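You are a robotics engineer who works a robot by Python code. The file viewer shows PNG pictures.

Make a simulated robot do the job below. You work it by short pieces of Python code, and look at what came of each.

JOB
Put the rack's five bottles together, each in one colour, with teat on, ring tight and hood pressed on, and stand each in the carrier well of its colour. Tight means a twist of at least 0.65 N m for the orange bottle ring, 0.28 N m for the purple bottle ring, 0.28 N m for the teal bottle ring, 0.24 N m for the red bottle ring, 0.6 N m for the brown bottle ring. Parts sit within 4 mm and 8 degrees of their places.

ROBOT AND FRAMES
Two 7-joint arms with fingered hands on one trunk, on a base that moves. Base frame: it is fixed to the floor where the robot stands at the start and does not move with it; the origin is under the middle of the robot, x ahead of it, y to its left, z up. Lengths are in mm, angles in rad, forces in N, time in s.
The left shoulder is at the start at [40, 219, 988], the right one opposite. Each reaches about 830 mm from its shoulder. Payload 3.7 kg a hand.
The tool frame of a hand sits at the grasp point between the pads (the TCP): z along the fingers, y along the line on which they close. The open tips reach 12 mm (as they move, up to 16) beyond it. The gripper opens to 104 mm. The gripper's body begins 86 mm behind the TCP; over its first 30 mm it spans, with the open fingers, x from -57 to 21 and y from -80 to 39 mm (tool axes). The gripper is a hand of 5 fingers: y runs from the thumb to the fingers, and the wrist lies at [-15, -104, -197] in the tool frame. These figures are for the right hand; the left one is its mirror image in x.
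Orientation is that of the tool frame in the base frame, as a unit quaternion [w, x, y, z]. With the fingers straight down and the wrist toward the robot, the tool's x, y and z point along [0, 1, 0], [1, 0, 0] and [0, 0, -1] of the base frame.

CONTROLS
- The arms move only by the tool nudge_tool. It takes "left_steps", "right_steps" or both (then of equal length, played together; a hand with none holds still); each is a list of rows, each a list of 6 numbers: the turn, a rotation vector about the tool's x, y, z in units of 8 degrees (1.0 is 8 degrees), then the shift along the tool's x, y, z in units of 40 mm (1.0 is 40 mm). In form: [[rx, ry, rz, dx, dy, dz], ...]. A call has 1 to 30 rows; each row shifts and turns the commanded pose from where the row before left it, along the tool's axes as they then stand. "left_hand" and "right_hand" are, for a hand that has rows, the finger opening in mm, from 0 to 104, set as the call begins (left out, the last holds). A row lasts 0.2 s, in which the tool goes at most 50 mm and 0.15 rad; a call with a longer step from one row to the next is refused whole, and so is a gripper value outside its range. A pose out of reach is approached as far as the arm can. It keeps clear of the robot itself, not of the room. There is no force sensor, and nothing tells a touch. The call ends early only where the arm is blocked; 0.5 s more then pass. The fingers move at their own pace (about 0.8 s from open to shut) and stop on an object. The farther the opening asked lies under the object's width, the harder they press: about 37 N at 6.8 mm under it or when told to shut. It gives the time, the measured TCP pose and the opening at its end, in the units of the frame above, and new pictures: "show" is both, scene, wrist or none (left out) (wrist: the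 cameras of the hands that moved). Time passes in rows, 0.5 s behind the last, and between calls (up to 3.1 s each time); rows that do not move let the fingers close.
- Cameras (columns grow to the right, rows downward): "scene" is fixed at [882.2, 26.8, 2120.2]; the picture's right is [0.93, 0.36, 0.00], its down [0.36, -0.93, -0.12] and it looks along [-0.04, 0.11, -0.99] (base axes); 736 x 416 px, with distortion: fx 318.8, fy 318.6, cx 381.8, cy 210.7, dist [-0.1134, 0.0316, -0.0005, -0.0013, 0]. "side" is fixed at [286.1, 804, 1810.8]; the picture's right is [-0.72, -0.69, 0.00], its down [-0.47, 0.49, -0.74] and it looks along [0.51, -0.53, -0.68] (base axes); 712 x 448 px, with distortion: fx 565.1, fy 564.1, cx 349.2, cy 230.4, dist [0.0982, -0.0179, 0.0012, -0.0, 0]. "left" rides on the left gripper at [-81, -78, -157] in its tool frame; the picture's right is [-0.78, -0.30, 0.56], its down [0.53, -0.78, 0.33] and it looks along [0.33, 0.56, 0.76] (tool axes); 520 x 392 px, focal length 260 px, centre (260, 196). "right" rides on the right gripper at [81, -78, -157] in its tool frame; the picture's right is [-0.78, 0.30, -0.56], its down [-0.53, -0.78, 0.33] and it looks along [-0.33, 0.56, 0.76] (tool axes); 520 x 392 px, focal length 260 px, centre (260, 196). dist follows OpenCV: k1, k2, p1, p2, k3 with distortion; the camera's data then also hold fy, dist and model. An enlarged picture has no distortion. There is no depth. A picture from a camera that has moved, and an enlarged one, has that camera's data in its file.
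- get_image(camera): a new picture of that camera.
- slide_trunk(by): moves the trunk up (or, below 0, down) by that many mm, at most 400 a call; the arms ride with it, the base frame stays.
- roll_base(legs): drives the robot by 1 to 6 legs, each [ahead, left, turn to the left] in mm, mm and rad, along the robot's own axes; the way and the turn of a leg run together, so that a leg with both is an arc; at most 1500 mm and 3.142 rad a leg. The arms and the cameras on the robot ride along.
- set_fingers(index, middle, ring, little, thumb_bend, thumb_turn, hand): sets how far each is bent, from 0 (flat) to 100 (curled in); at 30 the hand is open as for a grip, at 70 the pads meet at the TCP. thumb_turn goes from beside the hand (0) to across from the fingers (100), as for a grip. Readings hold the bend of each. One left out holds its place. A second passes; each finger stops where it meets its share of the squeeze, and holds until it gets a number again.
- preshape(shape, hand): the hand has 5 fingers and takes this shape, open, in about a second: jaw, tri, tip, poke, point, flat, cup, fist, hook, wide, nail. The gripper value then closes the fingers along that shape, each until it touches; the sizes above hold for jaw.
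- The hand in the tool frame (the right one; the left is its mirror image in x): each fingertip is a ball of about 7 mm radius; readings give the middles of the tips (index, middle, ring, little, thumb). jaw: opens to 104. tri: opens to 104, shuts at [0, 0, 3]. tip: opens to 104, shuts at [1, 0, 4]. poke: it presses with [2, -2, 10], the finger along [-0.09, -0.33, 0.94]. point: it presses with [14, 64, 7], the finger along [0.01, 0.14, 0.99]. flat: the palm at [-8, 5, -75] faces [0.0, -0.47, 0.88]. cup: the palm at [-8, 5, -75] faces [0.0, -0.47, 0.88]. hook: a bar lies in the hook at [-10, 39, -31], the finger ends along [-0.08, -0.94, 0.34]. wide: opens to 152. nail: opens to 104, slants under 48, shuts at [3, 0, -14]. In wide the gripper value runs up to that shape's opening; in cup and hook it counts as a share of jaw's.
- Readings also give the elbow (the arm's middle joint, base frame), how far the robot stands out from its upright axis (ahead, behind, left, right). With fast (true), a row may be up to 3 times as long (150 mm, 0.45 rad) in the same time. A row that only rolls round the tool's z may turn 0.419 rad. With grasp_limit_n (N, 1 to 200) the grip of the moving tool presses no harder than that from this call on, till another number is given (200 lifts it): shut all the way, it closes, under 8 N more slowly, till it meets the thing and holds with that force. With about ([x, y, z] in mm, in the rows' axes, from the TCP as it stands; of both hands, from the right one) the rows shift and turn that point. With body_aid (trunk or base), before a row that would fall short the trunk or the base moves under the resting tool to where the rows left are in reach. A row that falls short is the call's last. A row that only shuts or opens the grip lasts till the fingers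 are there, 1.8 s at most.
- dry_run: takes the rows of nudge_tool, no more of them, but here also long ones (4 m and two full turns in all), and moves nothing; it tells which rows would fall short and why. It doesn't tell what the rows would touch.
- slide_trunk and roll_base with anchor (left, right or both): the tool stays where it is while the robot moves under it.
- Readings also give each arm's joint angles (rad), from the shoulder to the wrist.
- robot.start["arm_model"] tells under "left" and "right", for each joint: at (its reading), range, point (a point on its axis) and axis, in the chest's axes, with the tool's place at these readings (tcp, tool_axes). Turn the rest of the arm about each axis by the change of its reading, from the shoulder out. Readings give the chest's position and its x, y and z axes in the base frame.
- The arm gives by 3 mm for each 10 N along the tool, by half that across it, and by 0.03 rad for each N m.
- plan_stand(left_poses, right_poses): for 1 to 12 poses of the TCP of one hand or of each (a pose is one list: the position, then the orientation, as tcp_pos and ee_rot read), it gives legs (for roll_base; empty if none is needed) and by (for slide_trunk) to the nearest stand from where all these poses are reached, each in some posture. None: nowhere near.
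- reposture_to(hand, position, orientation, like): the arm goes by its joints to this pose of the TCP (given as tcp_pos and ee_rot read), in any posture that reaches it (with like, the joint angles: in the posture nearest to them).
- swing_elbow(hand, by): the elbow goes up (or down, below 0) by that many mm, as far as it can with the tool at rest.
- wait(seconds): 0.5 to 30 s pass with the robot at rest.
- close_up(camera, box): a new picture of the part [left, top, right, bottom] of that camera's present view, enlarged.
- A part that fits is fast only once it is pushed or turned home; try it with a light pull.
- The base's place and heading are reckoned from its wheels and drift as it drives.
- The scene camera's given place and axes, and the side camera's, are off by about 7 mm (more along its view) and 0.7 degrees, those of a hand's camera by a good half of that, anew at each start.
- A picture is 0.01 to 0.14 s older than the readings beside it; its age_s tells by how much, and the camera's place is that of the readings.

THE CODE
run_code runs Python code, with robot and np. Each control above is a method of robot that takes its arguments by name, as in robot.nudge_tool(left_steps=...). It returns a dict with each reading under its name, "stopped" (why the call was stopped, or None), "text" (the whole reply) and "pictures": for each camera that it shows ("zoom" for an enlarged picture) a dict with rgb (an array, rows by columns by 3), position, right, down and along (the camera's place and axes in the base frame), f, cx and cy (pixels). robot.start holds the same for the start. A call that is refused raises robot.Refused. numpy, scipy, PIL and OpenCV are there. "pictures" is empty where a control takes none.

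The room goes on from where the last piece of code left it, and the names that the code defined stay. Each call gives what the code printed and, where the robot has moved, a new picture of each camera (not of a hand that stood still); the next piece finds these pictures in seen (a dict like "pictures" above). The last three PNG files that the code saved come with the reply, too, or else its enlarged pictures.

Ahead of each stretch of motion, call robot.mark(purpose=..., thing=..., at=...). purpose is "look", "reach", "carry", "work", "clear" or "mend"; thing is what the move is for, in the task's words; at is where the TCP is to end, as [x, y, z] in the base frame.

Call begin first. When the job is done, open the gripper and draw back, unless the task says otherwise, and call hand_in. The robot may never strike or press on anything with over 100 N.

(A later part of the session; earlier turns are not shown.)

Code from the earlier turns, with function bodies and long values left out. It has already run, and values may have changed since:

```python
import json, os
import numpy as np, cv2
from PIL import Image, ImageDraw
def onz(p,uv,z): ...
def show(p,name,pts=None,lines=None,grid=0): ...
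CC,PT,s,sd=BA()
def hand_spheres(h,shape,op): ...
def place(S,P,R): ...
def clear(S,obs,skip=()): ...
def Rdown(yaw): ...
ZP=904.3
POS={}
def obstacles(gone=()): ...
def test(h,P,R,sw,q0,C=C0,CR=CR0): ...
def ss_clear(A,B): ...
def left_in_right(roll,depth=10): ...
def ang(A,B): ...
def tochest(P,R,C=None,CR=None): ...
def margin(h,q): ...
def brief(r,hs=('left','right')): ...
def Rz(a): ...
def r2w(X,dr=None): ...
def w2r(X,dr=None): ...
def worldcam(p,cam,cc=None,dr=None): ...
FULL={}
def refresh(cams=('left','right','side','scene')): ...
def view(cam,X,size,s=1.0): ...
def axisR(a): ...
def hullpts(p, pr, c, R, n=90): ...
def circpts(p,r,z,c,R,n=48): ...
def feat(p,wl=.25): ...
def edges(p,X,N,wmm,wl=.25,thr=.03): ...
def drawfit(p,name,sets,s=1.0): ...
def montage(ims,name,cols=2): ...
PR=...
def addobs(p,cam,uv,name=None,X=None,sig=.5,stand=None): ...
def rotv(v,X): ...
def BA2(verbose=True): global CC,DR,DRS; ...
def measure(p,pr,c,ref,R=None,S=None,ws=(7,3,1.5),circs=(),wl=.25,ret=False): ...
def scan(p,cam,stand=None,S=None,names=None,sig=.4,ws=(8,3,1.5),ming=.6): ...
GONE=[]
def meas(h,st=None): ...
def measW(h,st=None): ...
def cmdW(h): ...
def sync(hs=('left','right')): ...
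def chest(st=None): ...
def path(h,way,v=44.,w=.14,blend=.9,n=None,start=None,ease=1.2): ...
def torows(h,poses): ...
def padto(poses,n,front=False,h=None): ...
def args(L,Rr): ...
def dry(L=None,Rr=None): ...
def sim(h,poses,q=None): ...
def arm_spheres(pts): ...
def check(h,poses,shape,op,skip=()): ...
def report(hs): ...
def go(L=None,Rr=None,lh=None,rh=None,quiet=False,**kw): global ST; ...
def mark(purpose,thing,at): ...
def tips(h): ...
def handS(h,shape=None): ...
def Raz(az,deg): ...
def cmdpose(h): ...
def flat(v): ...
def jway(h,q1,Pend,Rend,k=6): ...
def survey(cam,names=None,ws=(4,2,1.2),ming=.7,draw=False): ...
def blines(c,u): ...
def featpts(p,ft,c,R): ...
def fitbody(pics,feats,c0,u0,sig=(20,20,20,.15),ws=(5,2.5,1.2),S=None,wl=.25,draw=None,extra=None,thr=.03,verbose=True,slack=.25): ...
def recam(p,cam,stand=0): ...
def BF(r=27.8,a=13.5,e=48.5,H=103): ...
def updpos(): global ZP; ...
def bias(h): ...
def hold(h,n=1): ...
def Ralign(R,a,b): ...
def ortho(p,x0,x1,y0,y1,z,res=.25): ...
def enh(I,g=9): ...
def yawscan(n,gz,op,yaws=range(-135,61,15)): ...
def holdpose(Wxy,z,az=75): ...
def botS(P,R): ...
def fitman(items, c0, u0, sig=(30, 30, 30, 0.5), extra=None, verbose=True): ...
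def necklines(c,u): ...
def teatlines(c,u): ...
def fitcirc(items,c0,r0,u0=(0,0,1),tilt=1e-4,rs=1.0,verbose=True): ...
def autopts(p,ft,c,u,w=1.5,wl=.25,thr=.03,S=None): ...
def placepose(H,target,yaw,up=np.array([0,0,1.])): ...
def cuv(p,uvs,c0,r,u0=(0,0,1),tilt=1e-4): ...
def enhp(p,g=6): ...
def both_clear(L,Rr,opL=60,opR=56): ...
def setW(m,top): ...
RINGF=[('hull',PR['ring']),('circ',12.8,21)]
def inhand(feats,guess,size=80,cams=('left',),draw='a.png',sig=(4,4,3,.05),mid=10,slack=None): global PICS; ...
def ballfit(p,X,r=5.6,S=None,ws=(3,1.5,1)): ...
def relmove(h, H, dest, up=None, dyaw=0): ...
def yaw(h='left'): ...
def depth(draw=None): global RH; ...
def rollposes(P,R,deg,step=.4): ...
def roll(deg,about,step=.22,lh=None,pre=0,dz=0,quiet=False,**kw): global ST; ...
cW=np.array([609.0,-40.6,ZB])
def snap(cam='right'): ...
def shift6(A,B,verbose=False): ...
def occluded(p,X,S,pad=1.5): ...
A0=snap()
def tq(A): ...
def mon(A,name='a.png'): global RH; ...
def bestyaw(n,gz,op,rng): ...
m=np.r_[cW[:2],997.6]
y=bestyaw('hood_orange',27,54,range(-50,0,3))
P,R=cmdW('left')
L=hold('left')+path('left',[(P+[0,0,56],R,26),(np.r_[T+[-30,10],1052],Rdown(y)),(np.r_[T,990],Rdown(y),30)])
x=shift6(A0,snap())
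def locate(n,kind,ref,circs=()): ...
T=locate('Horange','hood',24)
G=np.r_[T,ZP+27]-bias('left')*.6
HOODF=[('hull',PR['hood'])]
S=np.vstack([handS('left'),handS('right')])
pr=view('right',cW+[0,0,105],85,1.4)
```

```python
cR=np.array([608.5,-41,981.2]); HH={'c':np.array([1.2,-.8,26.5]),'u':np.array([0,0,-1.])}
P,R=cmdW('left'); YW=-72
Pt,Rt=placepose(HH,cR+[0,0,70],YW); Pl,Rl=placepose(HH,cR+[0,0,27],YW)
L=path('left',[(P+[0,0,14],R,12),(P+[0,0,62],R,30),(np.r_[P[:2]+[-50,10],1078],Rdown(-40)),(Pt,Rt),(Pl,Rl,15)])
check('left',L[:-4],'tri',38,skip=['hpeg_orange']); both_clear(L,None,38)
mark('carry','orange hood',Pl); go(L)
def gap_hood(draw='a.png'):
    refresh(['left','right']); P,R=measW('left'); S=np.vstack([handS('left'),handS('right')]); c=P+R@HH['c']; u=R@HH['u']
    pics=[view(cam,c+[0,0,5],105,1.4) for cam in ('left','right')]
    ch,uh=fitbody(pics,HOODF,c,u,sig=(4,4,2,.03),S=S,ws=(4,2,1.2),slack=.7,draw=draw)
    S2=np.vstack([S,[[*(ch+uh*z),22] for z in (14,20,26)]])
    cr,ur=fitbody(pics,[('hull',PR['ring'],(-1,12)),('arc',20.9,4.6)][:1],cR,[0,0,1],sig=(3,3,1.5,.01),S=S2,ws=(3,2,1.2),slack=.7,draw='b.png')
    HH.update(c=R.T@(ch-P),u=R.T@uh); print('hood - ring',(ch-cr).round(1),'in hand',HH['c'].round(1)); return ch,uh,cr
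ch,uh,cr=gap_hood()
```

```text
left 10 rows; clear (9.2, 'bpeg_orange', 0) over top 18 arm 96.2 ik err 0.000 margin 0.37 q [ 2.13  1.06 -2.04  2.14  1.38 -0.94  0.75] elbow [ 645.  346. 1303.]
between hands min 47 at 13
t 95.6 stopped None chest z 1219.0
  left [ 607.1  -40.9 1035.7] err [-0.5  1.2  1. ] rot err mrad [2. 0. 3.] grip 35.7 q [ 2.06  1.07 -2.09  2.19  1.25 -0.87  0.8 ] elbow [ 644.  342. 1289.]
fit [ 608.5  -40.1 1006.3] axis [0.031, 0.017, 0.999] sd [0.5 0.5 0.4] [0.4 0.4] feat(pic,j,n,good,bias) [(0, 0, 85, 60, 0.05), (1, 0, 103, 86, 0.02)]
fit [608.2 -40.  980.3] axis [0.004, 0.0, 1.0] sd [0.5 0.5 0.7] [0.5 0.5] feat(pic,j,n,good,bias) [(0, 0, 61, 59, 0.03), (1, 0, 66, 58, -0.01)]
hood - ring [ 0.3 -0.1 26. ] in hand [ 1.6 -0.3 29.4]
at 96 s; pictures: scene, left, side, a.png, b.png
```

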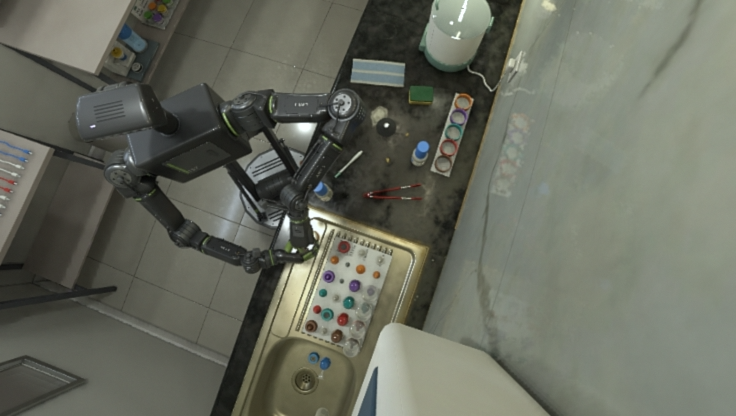

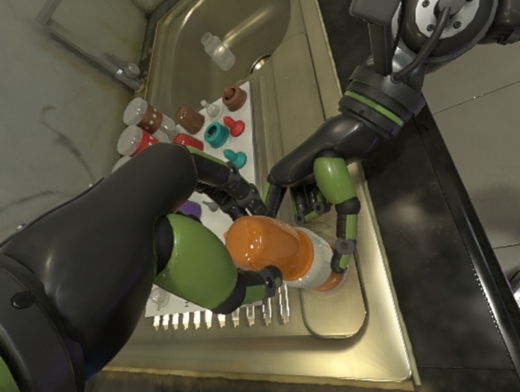

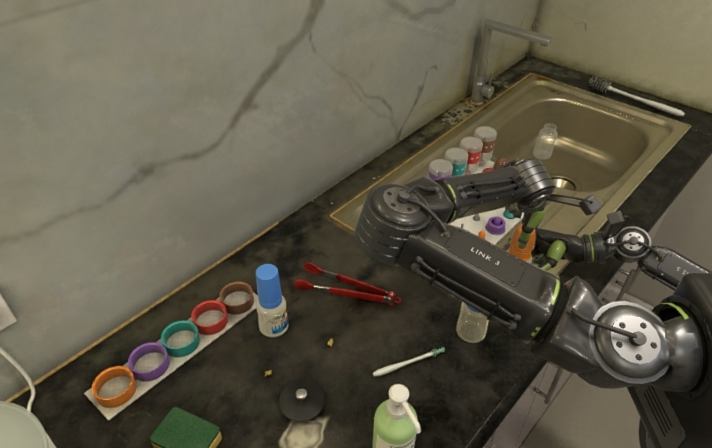

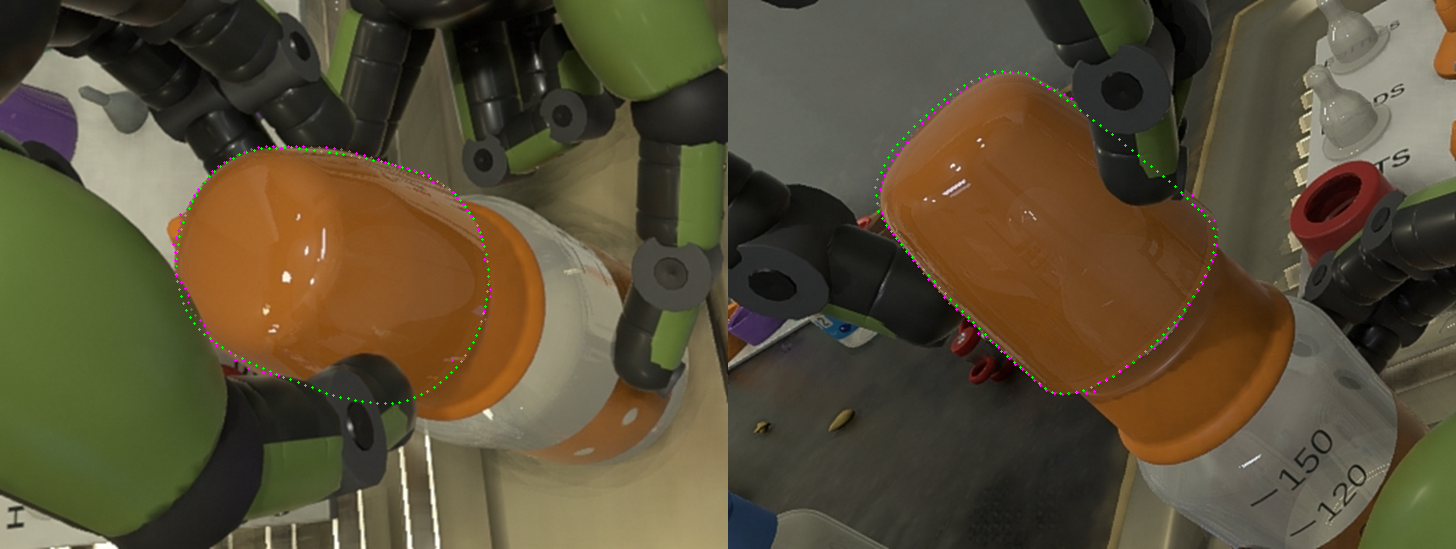

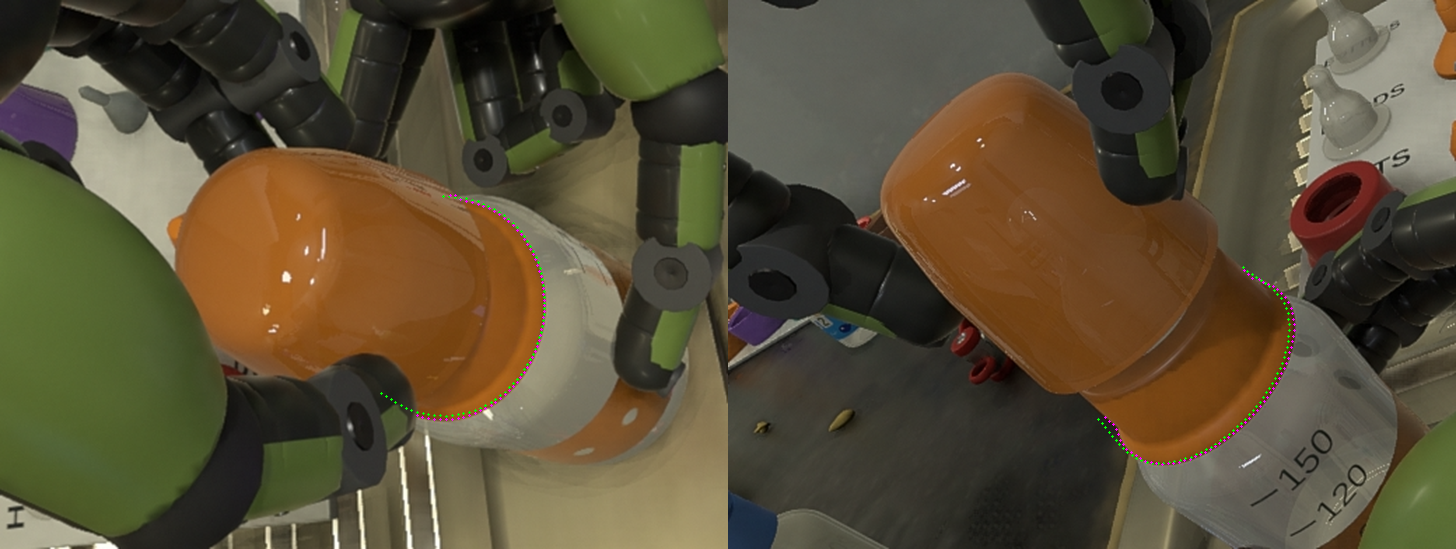

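```python
a=relmove('left',HH,cr+[0,0,21],np.array([0,0,1.])); b_=relmove('left',HH,cr+[0,0,8],np.array([0,0,1.]))
mark('work','orange hood',b_[0]); go(path('left',[(*a,6),(*b_,7)]),lh=0,grasp_limit_n=22); print(tips('left')[[0,1,4]].tolist())
ch,uh,cr=gap_hood(); os.remove('b.png')
```

```text
t 96.7 stopped None chest z 1218.7
  left [ 606.7  -43.8 1024.8] err [ 0.3 -1.3  8.2] rot err mrad [4. 0. 5.] grip 33.6 q [ 2.04  1.04 -2.09  2.2   1.19 -0.88  0.84] elbow [ 644.  334. 1287.]
[[-9.1, 22.1, 3.8], [9.0, 23.8, 3.9], [-0.7, -26.3, 2.1]]
fit [607.8 -41.6 998.5] axis [0.065, -0.062, 0.996] sd [0.5 0.5 0.4] [0.4 0.5] feat(pic,j,n,good,bias) [(0, 0, 79, 65, 0.05), (1, 0, 102, 79, -0.0)]
fit [607.5 -41.  980.6] axis [0.002, 0.002, 1.0] sd [0.6 0.5 0.7] [0.5 0.5] feat(pic,j,n,good,bias) [(0, 0, 57, 57, 0.0), (1, 0, 65, 57, -0.04)]
hood - ring [ 0.3 -0.6 17.9] in hand [ 0.9 -1.5 26.4]
at 97 s; pictures: scene, left, side, a.png
```

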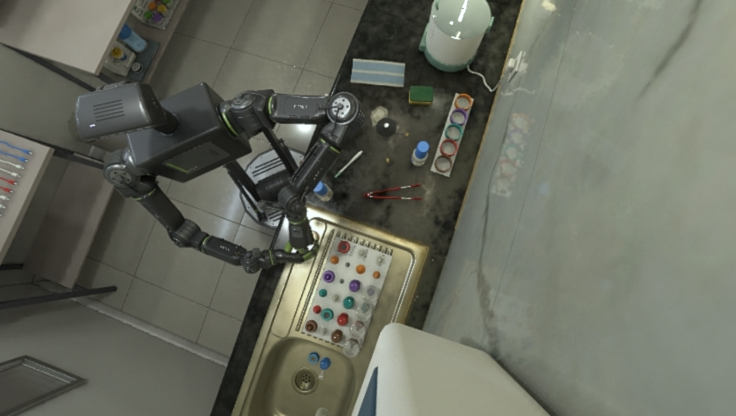

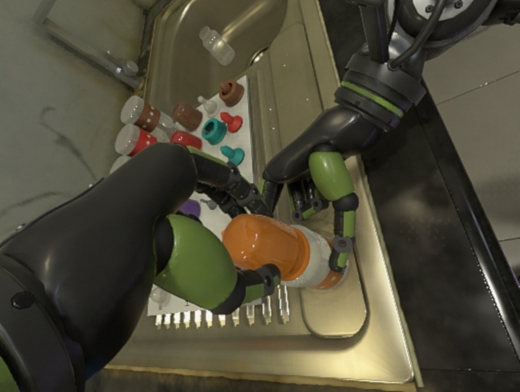

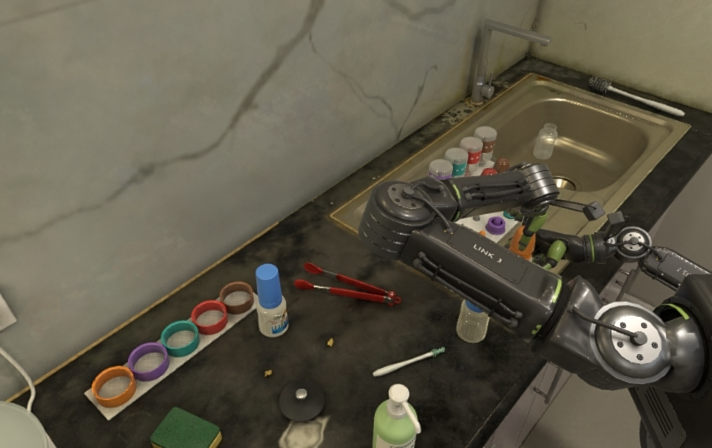

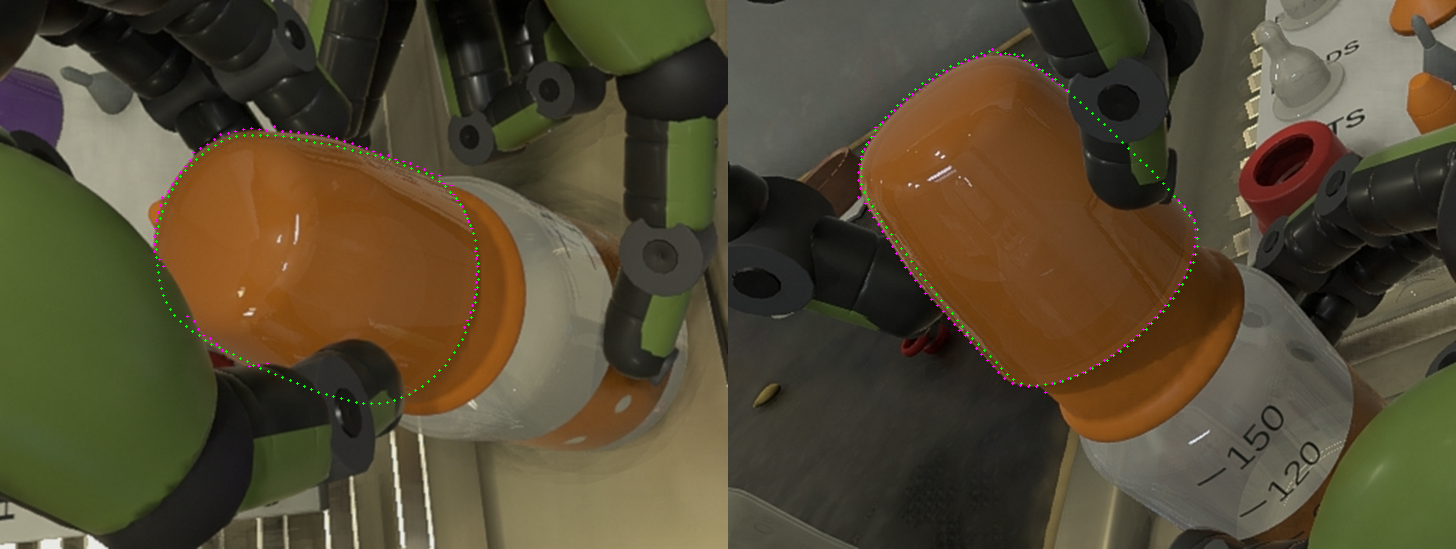

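```python
def absmove(h,H,dest,up=np.array([0,0,1.]),b=(0,0,0)):
    p,r=cmdW(h); Rn=Ralign(r,r@H['u']/np.linalg.norm(H['u']),up); return np.array(dest,float)-Rn@H['c']-np.array(b),Rn
a=absmove('left',HH,cr+[-.3,.5,17],b=(.3,-.5,0)); b_=absmove('left',HH,cr+[-.3,.5,10],b=(.3,-.5,0))
go(path('left',[(*a,5),(*b_,5)],w=.05),lh=0,grasp_limit_n=30); print(tips('left')[[0,1,4]].tolist())
ch,uh,cr=gap_hood(); os.remove('b.png')
```

```text
t 98.1 stopped None chest z 1219.9
  left [ 604.6  -42.9 1027.4] err [ 0.5 -2.2 10.5] rot err mrad [2. 0. 2.] grip 31.1 q [ 2.03  1.07 -2.11  2.27  1.02 -0.88  0.94] elbow [ 644.  342. 1289.]
[[-9.1, 22.1, 3.8], [10.2, 24.1, 3.7], [-0.7, -26.3, 2.1]]
fit [ 608.6  -40.9 1000. ] axis [0.022, -0.009, 1.0] sd [0.5 0.5 0.4] [0.4 0.5] feat(pic,j,n,good,bias) [(0, 0, 74, 68, 0.01), (1, 0, 93, 79, 0.04)]
fit [608.5 -40.4 980.2] axis [0.004, 0.002, 1.0] sd [0.6 0.5 0.7] [0.5 0.5] feat(pic,j,n,good,bias) [(0, 0, 61, 61, 0.02), (1, 0, 66, 58, 0.0)]
hood - ring [ 0.2 -0.6 19.8] in hand [ 2.3 -2.4 27.6]
at 98 s; pictures: scene, left, side, a.png
```

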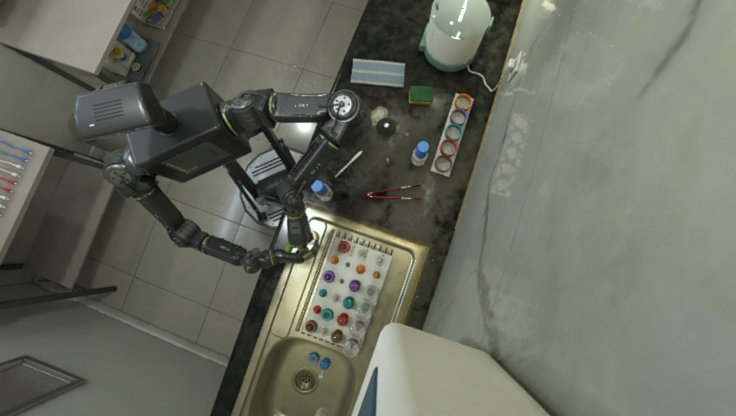

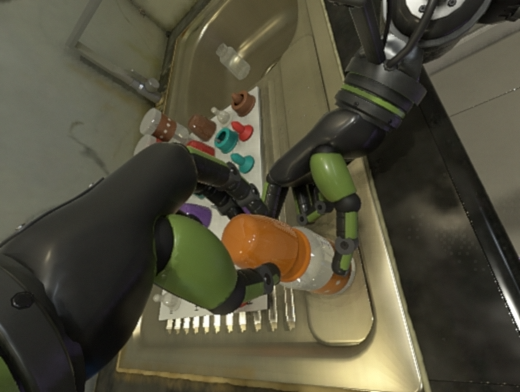

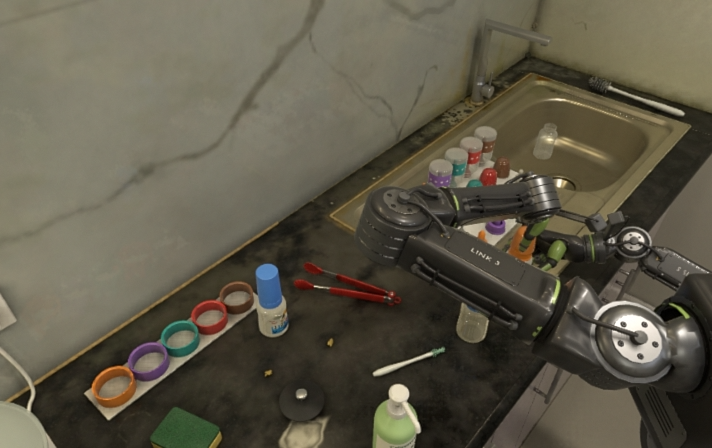

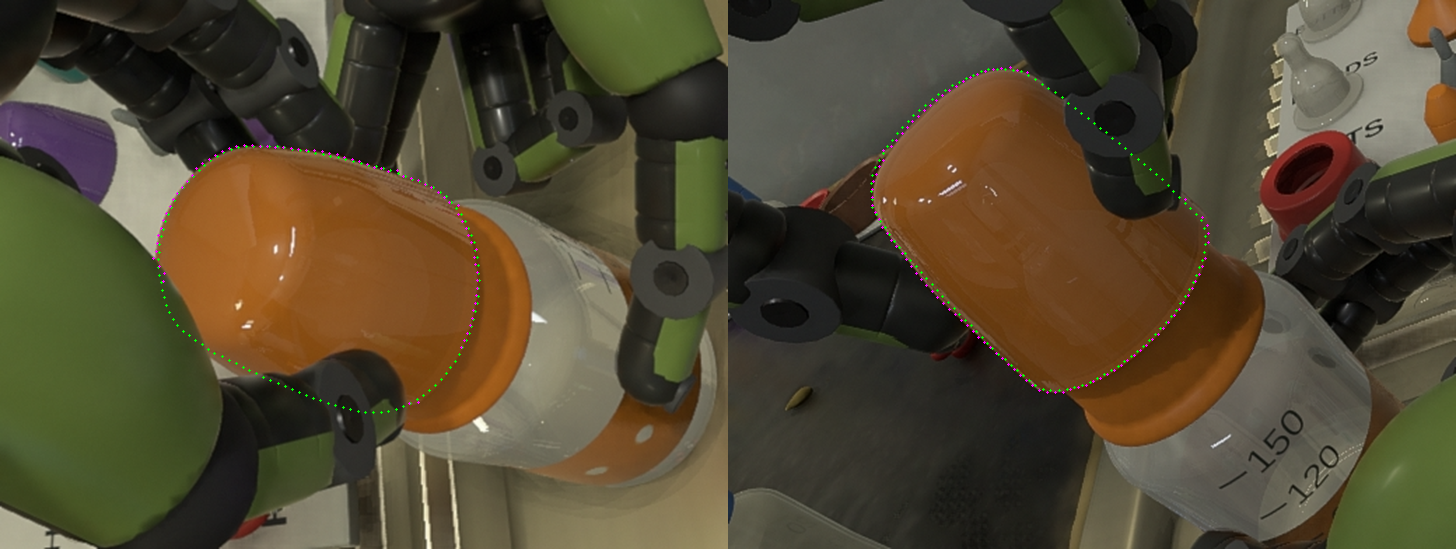

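```python
pr=view('right',cr+[0,0,18],58,2.2); show(pr,'a.png',grid=100)
pl=view('left',cr+[0,0,18],62,1.8); show(pl,'b.png',grid=100)
```

```text
at 98 s; pictures: a.png, b.png
```

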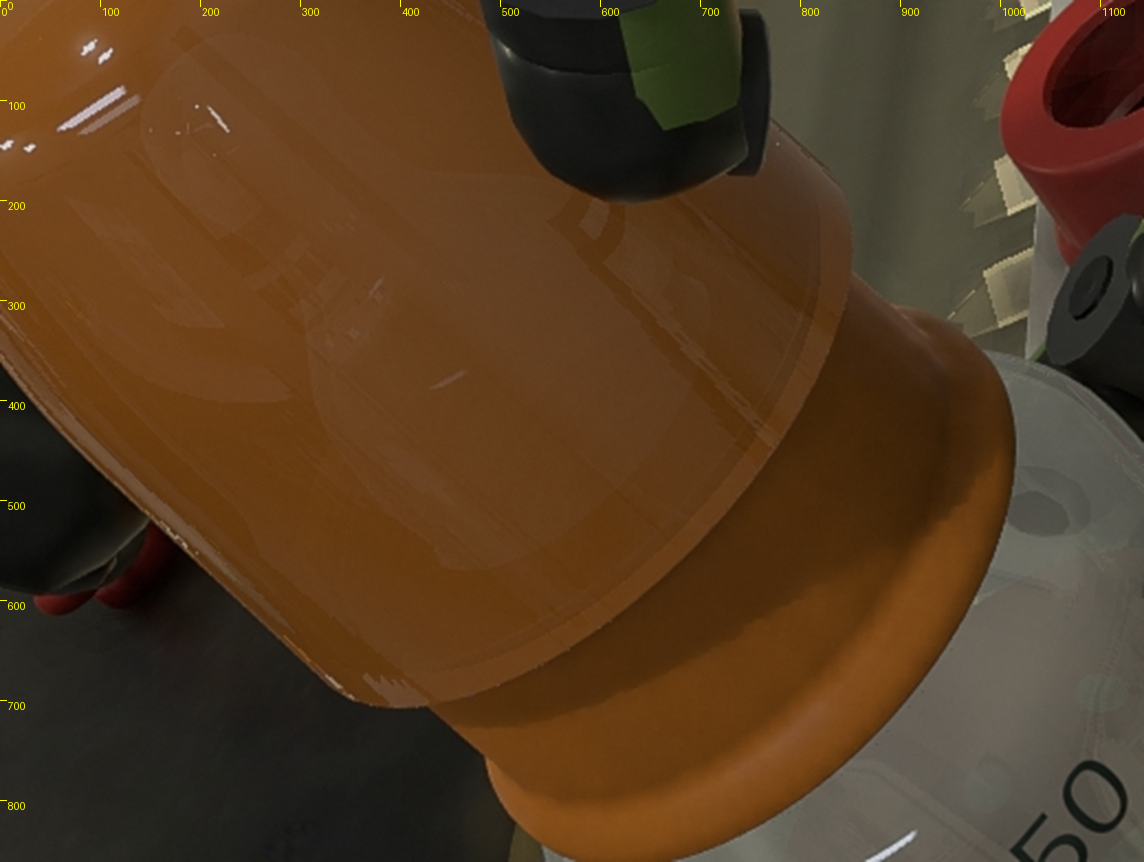

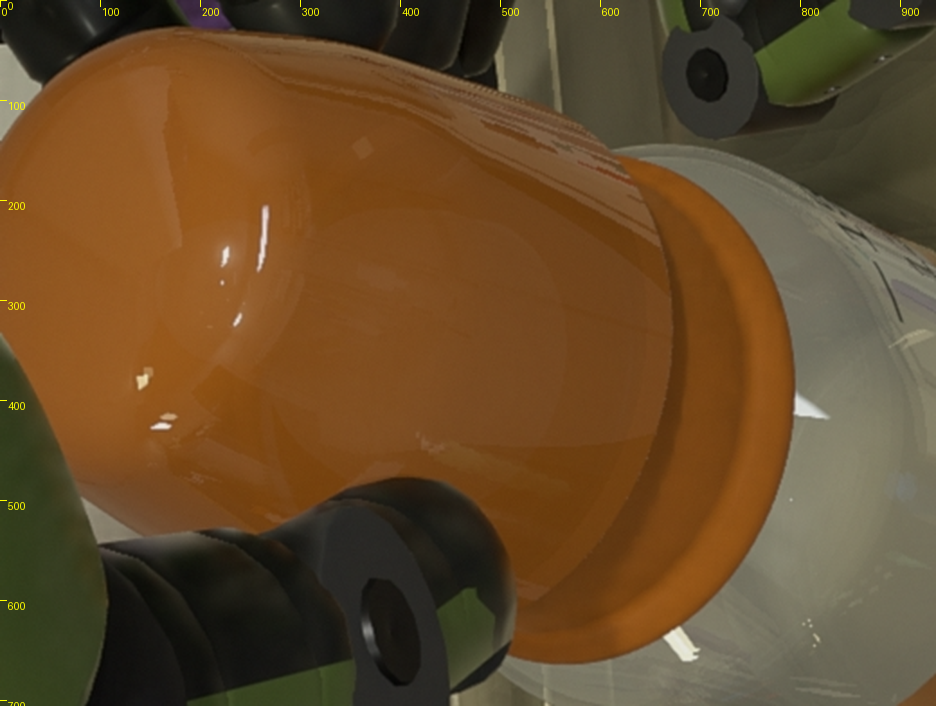

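```python
P,R=cmdW('left'); d=np.array([-.7,.85,0]); Rn=Ralign(R,uh,np.array([-.005,.005,1])/np.linalg.norm([-.005,.005,1])); piv=R@HH['c']-Rn@HH['c']
L=[(P+[0,0,6],R),(P+piv+[0,0,11.5]+d*.5,Rn),(P+piv+[0,0,11.5]+d,Rn),(P+piv+[0,0,8]+d,Rn),(P+piv+[0,0,4]+d,Rn)]
go(L); print(tips('left')[[0,1,4]].tolist())
ch,uh,cr=gap_hood(); os.remove('b.png')
```

```text
t 99.4 stopped None chest z 1220.3
  left [ 601.9  -40.8 1027.9] err [-0.7 -1.4  7.1] rot err mrad [-7.  3. -0.] grip 29.8 q [ 2.01  1.08 -2.1   2.31  0.95 -0.9   0.99] elbow [ 644.  349. 1282.]
[[-9.3, 22.5, 3.4], [9.3, 24.0, 3.6], [0.1, -25.9, 3.0]]
fit [607.1 -40.6 999.5] axis [-0.05, 0.035, 0.998] sd [0.4 0.5 0.4] [0.4 0.5] feat(pic,j,n,good,bias) [(0, 0, 81, 71, 0.04), (1, 0, 94, 75, 0.0)]
fit [609.2 -41.1 980.3] axis [0.008, -0.002, 1.0] sd [0.6 0.5 0.7] [0.5 0.5] feat(pic,j,n,good,bias) [(0, 0, 57, 53, 0.04), (1, 0, 65, 58, 0.03)]
hood - ring [-2.1  0.5 19.2] in hand [ 2.3 -1.3 28.8]
at 99 s; pictures: scene, side, a.png
```

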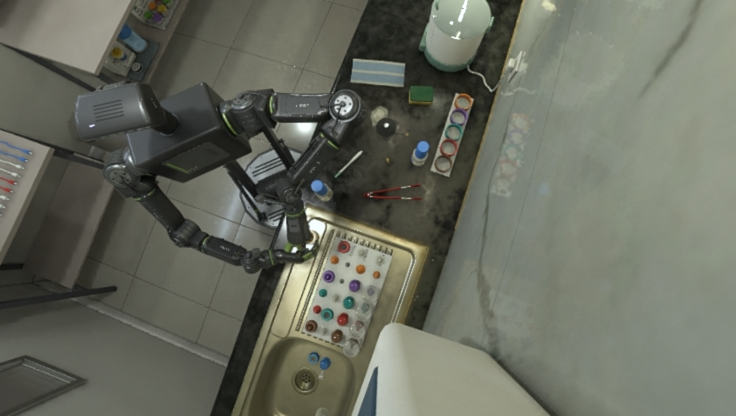

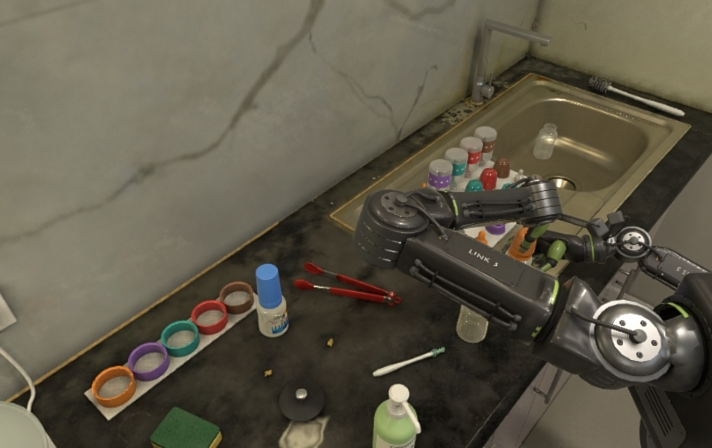

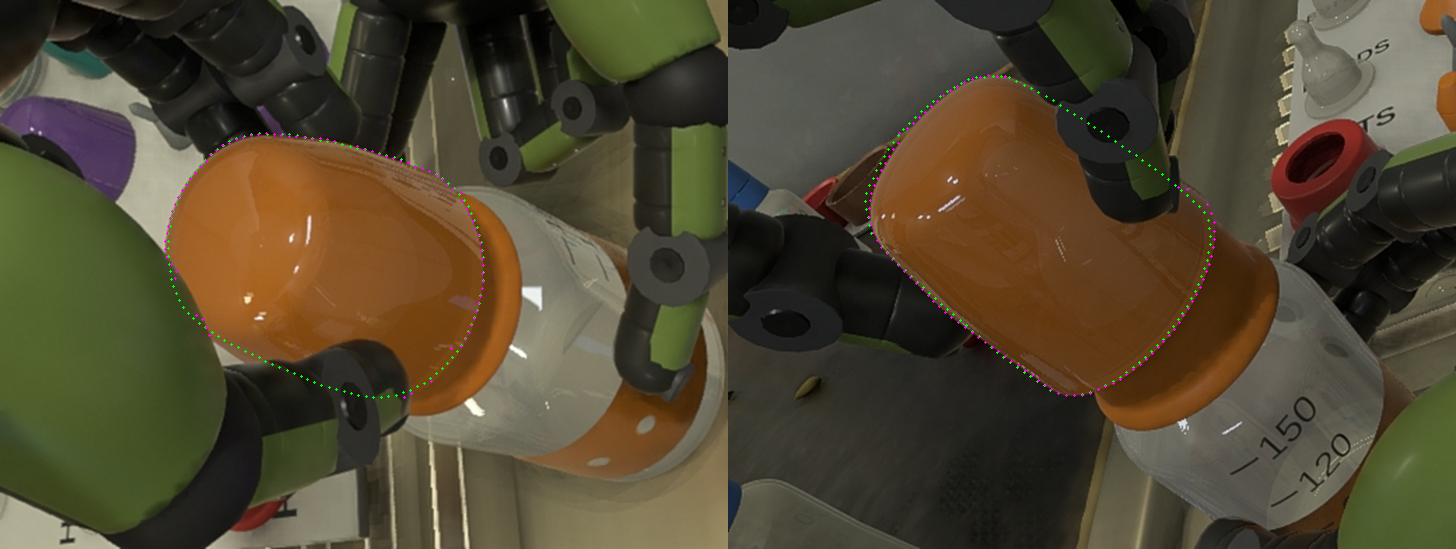

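```python
P,R=cmdW('left'); d=np.array([2.9,-1.3,0]); Rn=Ralign(R,uh,np.array([-.015,.01,1])/np.linalg.norm([-.015,.01,1])); piv=R@HH['c']-Rn@HH['c']
L=[(P+[0,0,4.5],R),(P+[0,0,5]+d*.35,R),(P+[0,0,5]+d*.7,R),(P+[0,0,4.5]+d,R),(P+[0,0,3]+d*.9+piv,Rn),(P+[0,0,0]+d*.8+piv,Rn)]
go(L); print(tips('left')[[0,1,4]].tolist())
ch,uh,cr=gap_hood(); os.remove('b.png')
```

```text
t 100.8 stopped None chest z 1220.3
  left [ 604.5  -41.5 1027.3] err [-1.4 -0.3  6.4] rot err mrad [-9. -6. -0.] grip 29.8 q [ 2.02  1.08 -2.1   2.27  1.03 -0.88  0.93] elbow [ 643.  345. 1284.]
[[-9.3, 22.5, 3.4], [9.3, 24.0, 3.6], [-1.0, -25.8, 3.3]]
fit [608.3 -41.9 999.5] axis [-0.044, 0.029, 0.999] sd [0.4 0.5 0.4] [0.4 0.5] feat(pic,j,n,good,bias) [(0, 0, 82, 65, 0.01), (1, 0, 98, 82, 0.01)]
fit [609.4 -42.1 980.9] axis [0.008, -0.003, 1.0] sd [0.6 0.5 0.7] [0.5 0.5] feat(pic,j,n,good,bias) [(0, 0, 57, 54, 0.03), (1, 0, 65, 57, -0.0)]
hood - ring [-1.1  0.2 18.6] in hand [ 1.4 -0.3 28. ]
at 101 s; pictures: scene, side, a.png
```

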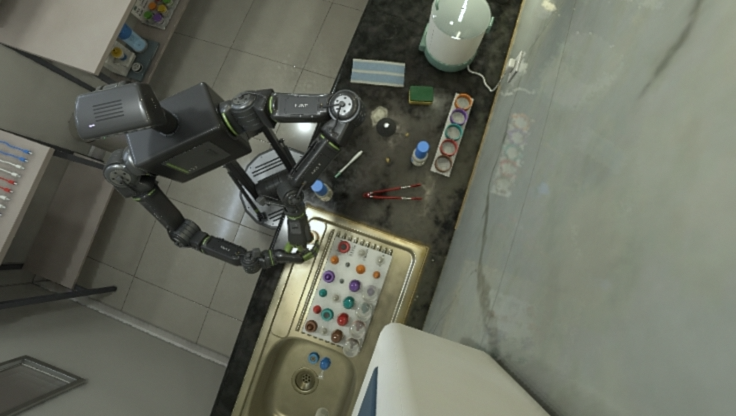

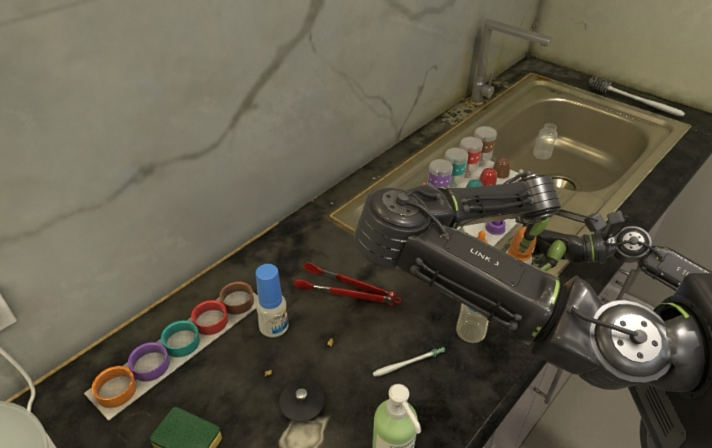

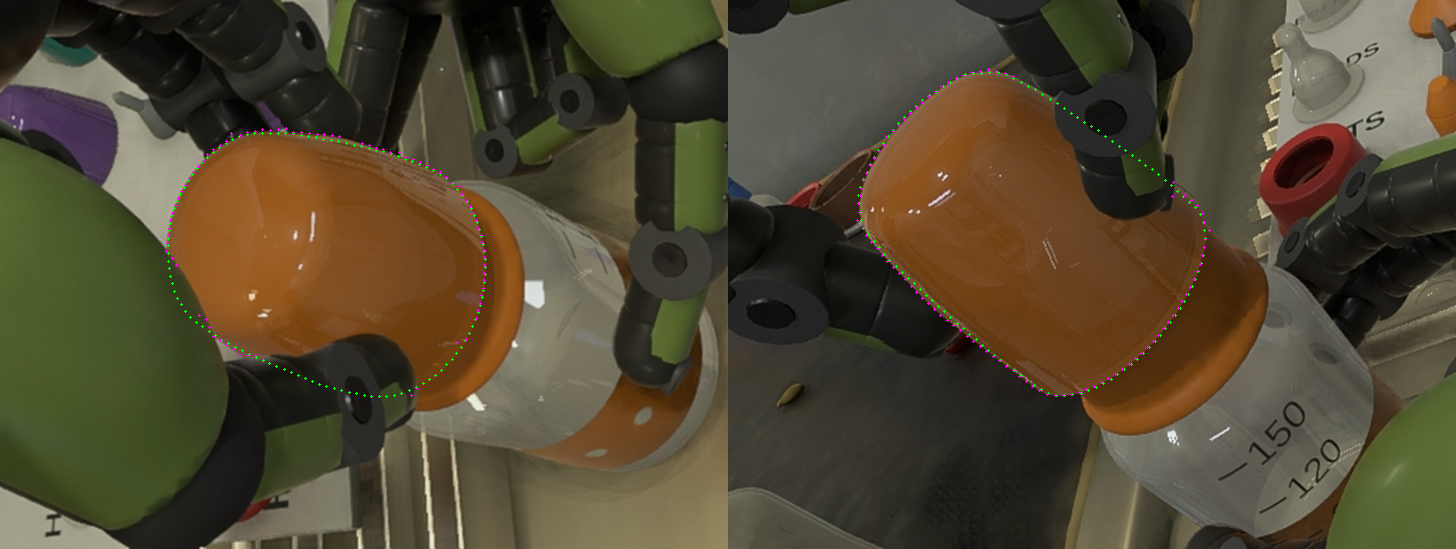

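```python
P,R=cmdW('left'); d=np.array([1.3,-.7,0]); cb=P+R@HH['c']
def twist(P,R,H,deg,dP=(0,0,0)):
    cb=P+R@H['c']; Rn=Rz(-np.radians(deg))@R; return cb+np.array(dP)-Rn@H['c'],Rn
L=[twist(P,R,HH,0,[0,0,4]),twist(P,R,HH,6,d*.5+[0,0,4]),twist(P,R,HH,13,d+[0,0,4]),twist(P,R,HH,20,d+[0,0,3]),twist(P,R,HH,26,d*.8+[0,0,1])]
go(L,hold('right'),lh=0,rh=0,grasp_limit_n=26); print(tips('left')[[0,1,4]].tolist())
ch,uh,cr=gap_hood(); os.remove('b.png')
```

```text
t 102.4 stopped None chest z 1220.5
  left [ 608.3  -40.7 1023.2] err [ 0.9 -0.6  1.3] rot err mrad [1. 2. 6.] grip 29.3 q [ 2.04  1.12 -2.15  2.11  1.57 -0.65  0.04] elbow [ 640.  359. 1280.]
  right [609.4 -43.5 946. ] err [ 0.7  0.2 -0.1] rot err mrad [ 0.  3. -1.] grip 42.0 q [ 0.65  0.1  -0.88  1.37 -1.66  0.71 -2.75] elbow [ 154. -199.  974.]
[[-9.6, 22.1, 4.0], [9.0, 23.2, 4.4], [-3.0, -26.2, 3.0]]
fit [608.5 -40.8 995.5] axis [0.008, 0.023, 1.0] sd [0.5 0.5 0.5] [0.5 0.4] feat(pic,j,n,good,bias) [(0, 0, 84, 65, -0.0), (1, 0, 88, 69, 0.03)]
fit [608.8 -40.5 981. ] axis [0.005, 0.003, 1.0] sd [0.5 0.5 0.7] [0.5 0.5] feat(pic,j,n,good,bias) [(0, 0, 55, 53, 0.03), (1, 0, 65, 60, 0.02)]
hood - ring [-0.3 -0.3 14.5] in hand [-1.8 -1.5 27.6]
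at 102 s; pictures: scene, right, left, side, a.png
```

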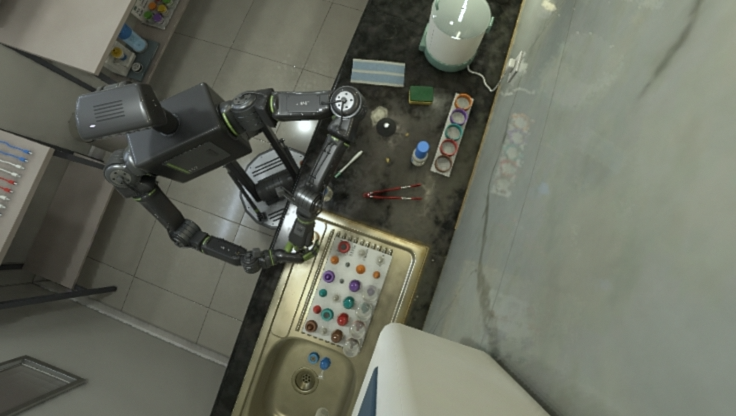

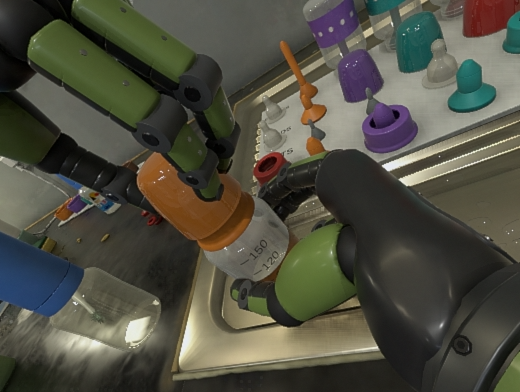

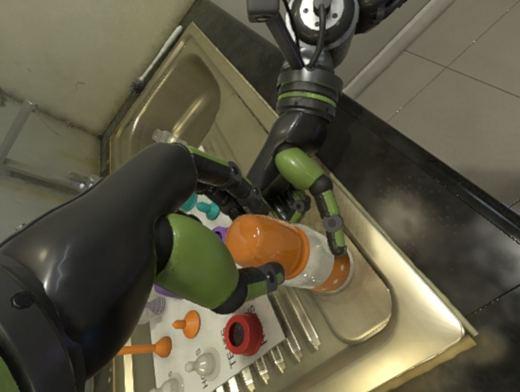

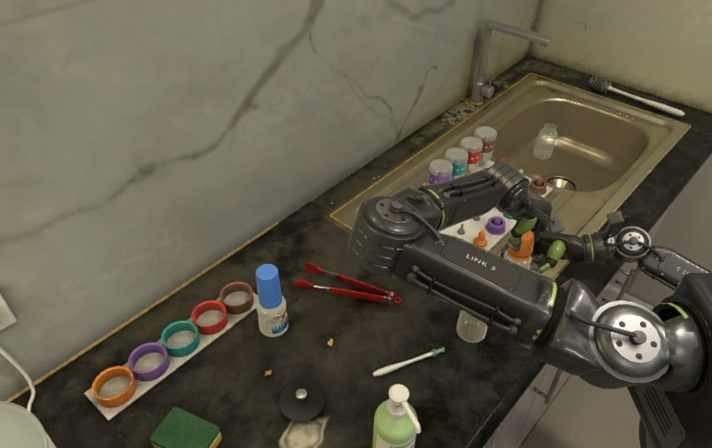

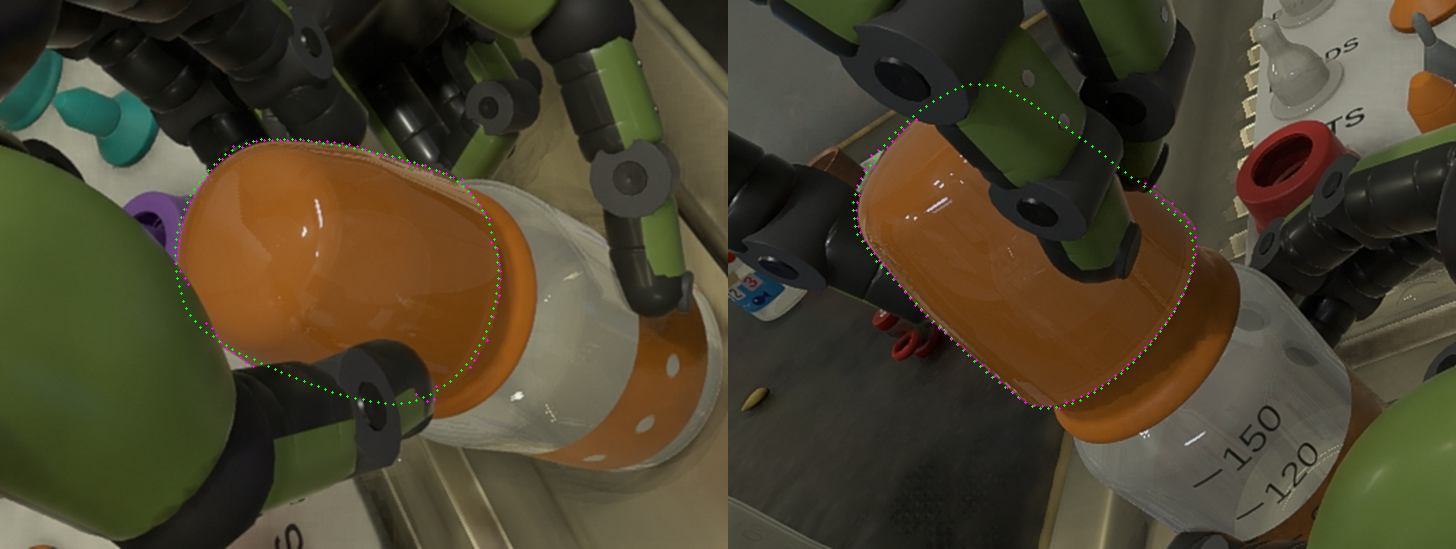

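```python
import inspect
report(['left','right']); gap_hood()
refresh(); Image.fromarray(FULL['side']['rgb']).resize((1424,896)).save('b.png'); Image.fromarray(FULL['scene']['rgb']).resize((1472,832)).save('c.png')
print(tips('left'),tips('right'))
```

```text
t 102.4 stopped None chest z 1220.5
  left [ 608.3  -40.7 1023.2] err [ 0.9 -0.6  1.3] rot err mrad [1. 2. 6.] grip 29.3 q [ 2.04  1.12 -2.15  2.11  1.57 -0.65  0.04] elbow [ 640.  359. 1280.]
  right [609.4 -43.5 946. ] err [ 0.7  0.2 -0.1] rot err mrad [ 0.  3. -1.] grip 42.0 q [ 0.65  0.1  -0.88  1.37 -1.66  0.71 -2.75] elbow [ 154. -199.  974.]
fit [608.4 -40.6 995.4] axis [0.012, 0.02, 1.0] sd [0.5 0.6 0.5] [0.5 0.4] feat(pic,j,n,good,bias) [(0, 0, 83, 67, 0.03), (1, 0, 86, 70, 0.02)]
fit [608.8 -40.5 981. ] axis [0.005, 0.003, 1.0] sd [0.6 0.5 0.7] [0.5 0.5] feat(pic,j,n,good,bias) [(0, 0, 55, 52, 0.03), (1, 0, 66, 58, 0.03)]
hood - ring [-0.4 -0.2 14.4] in hand [-1.8 -1.7 27.7]
[[ -9.6  22.1   4. ]
 [  9.   23.2   4.4]
 [ 24.7  -4.1 -66.2]
 [ 36.4  -5.1 -69.6]
 [ -3.  -26.2   3. ]] [[  9.8  29.7   4.6]
 [ -8.9  31.2   4.3]
 [-25.7  -4.2 -65.9]
 [-36.4  -4.6 -70.5]
 [  0.2 -31.3   2.6]]
at 102 s; pictures: a.png, b.png, c.png
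```

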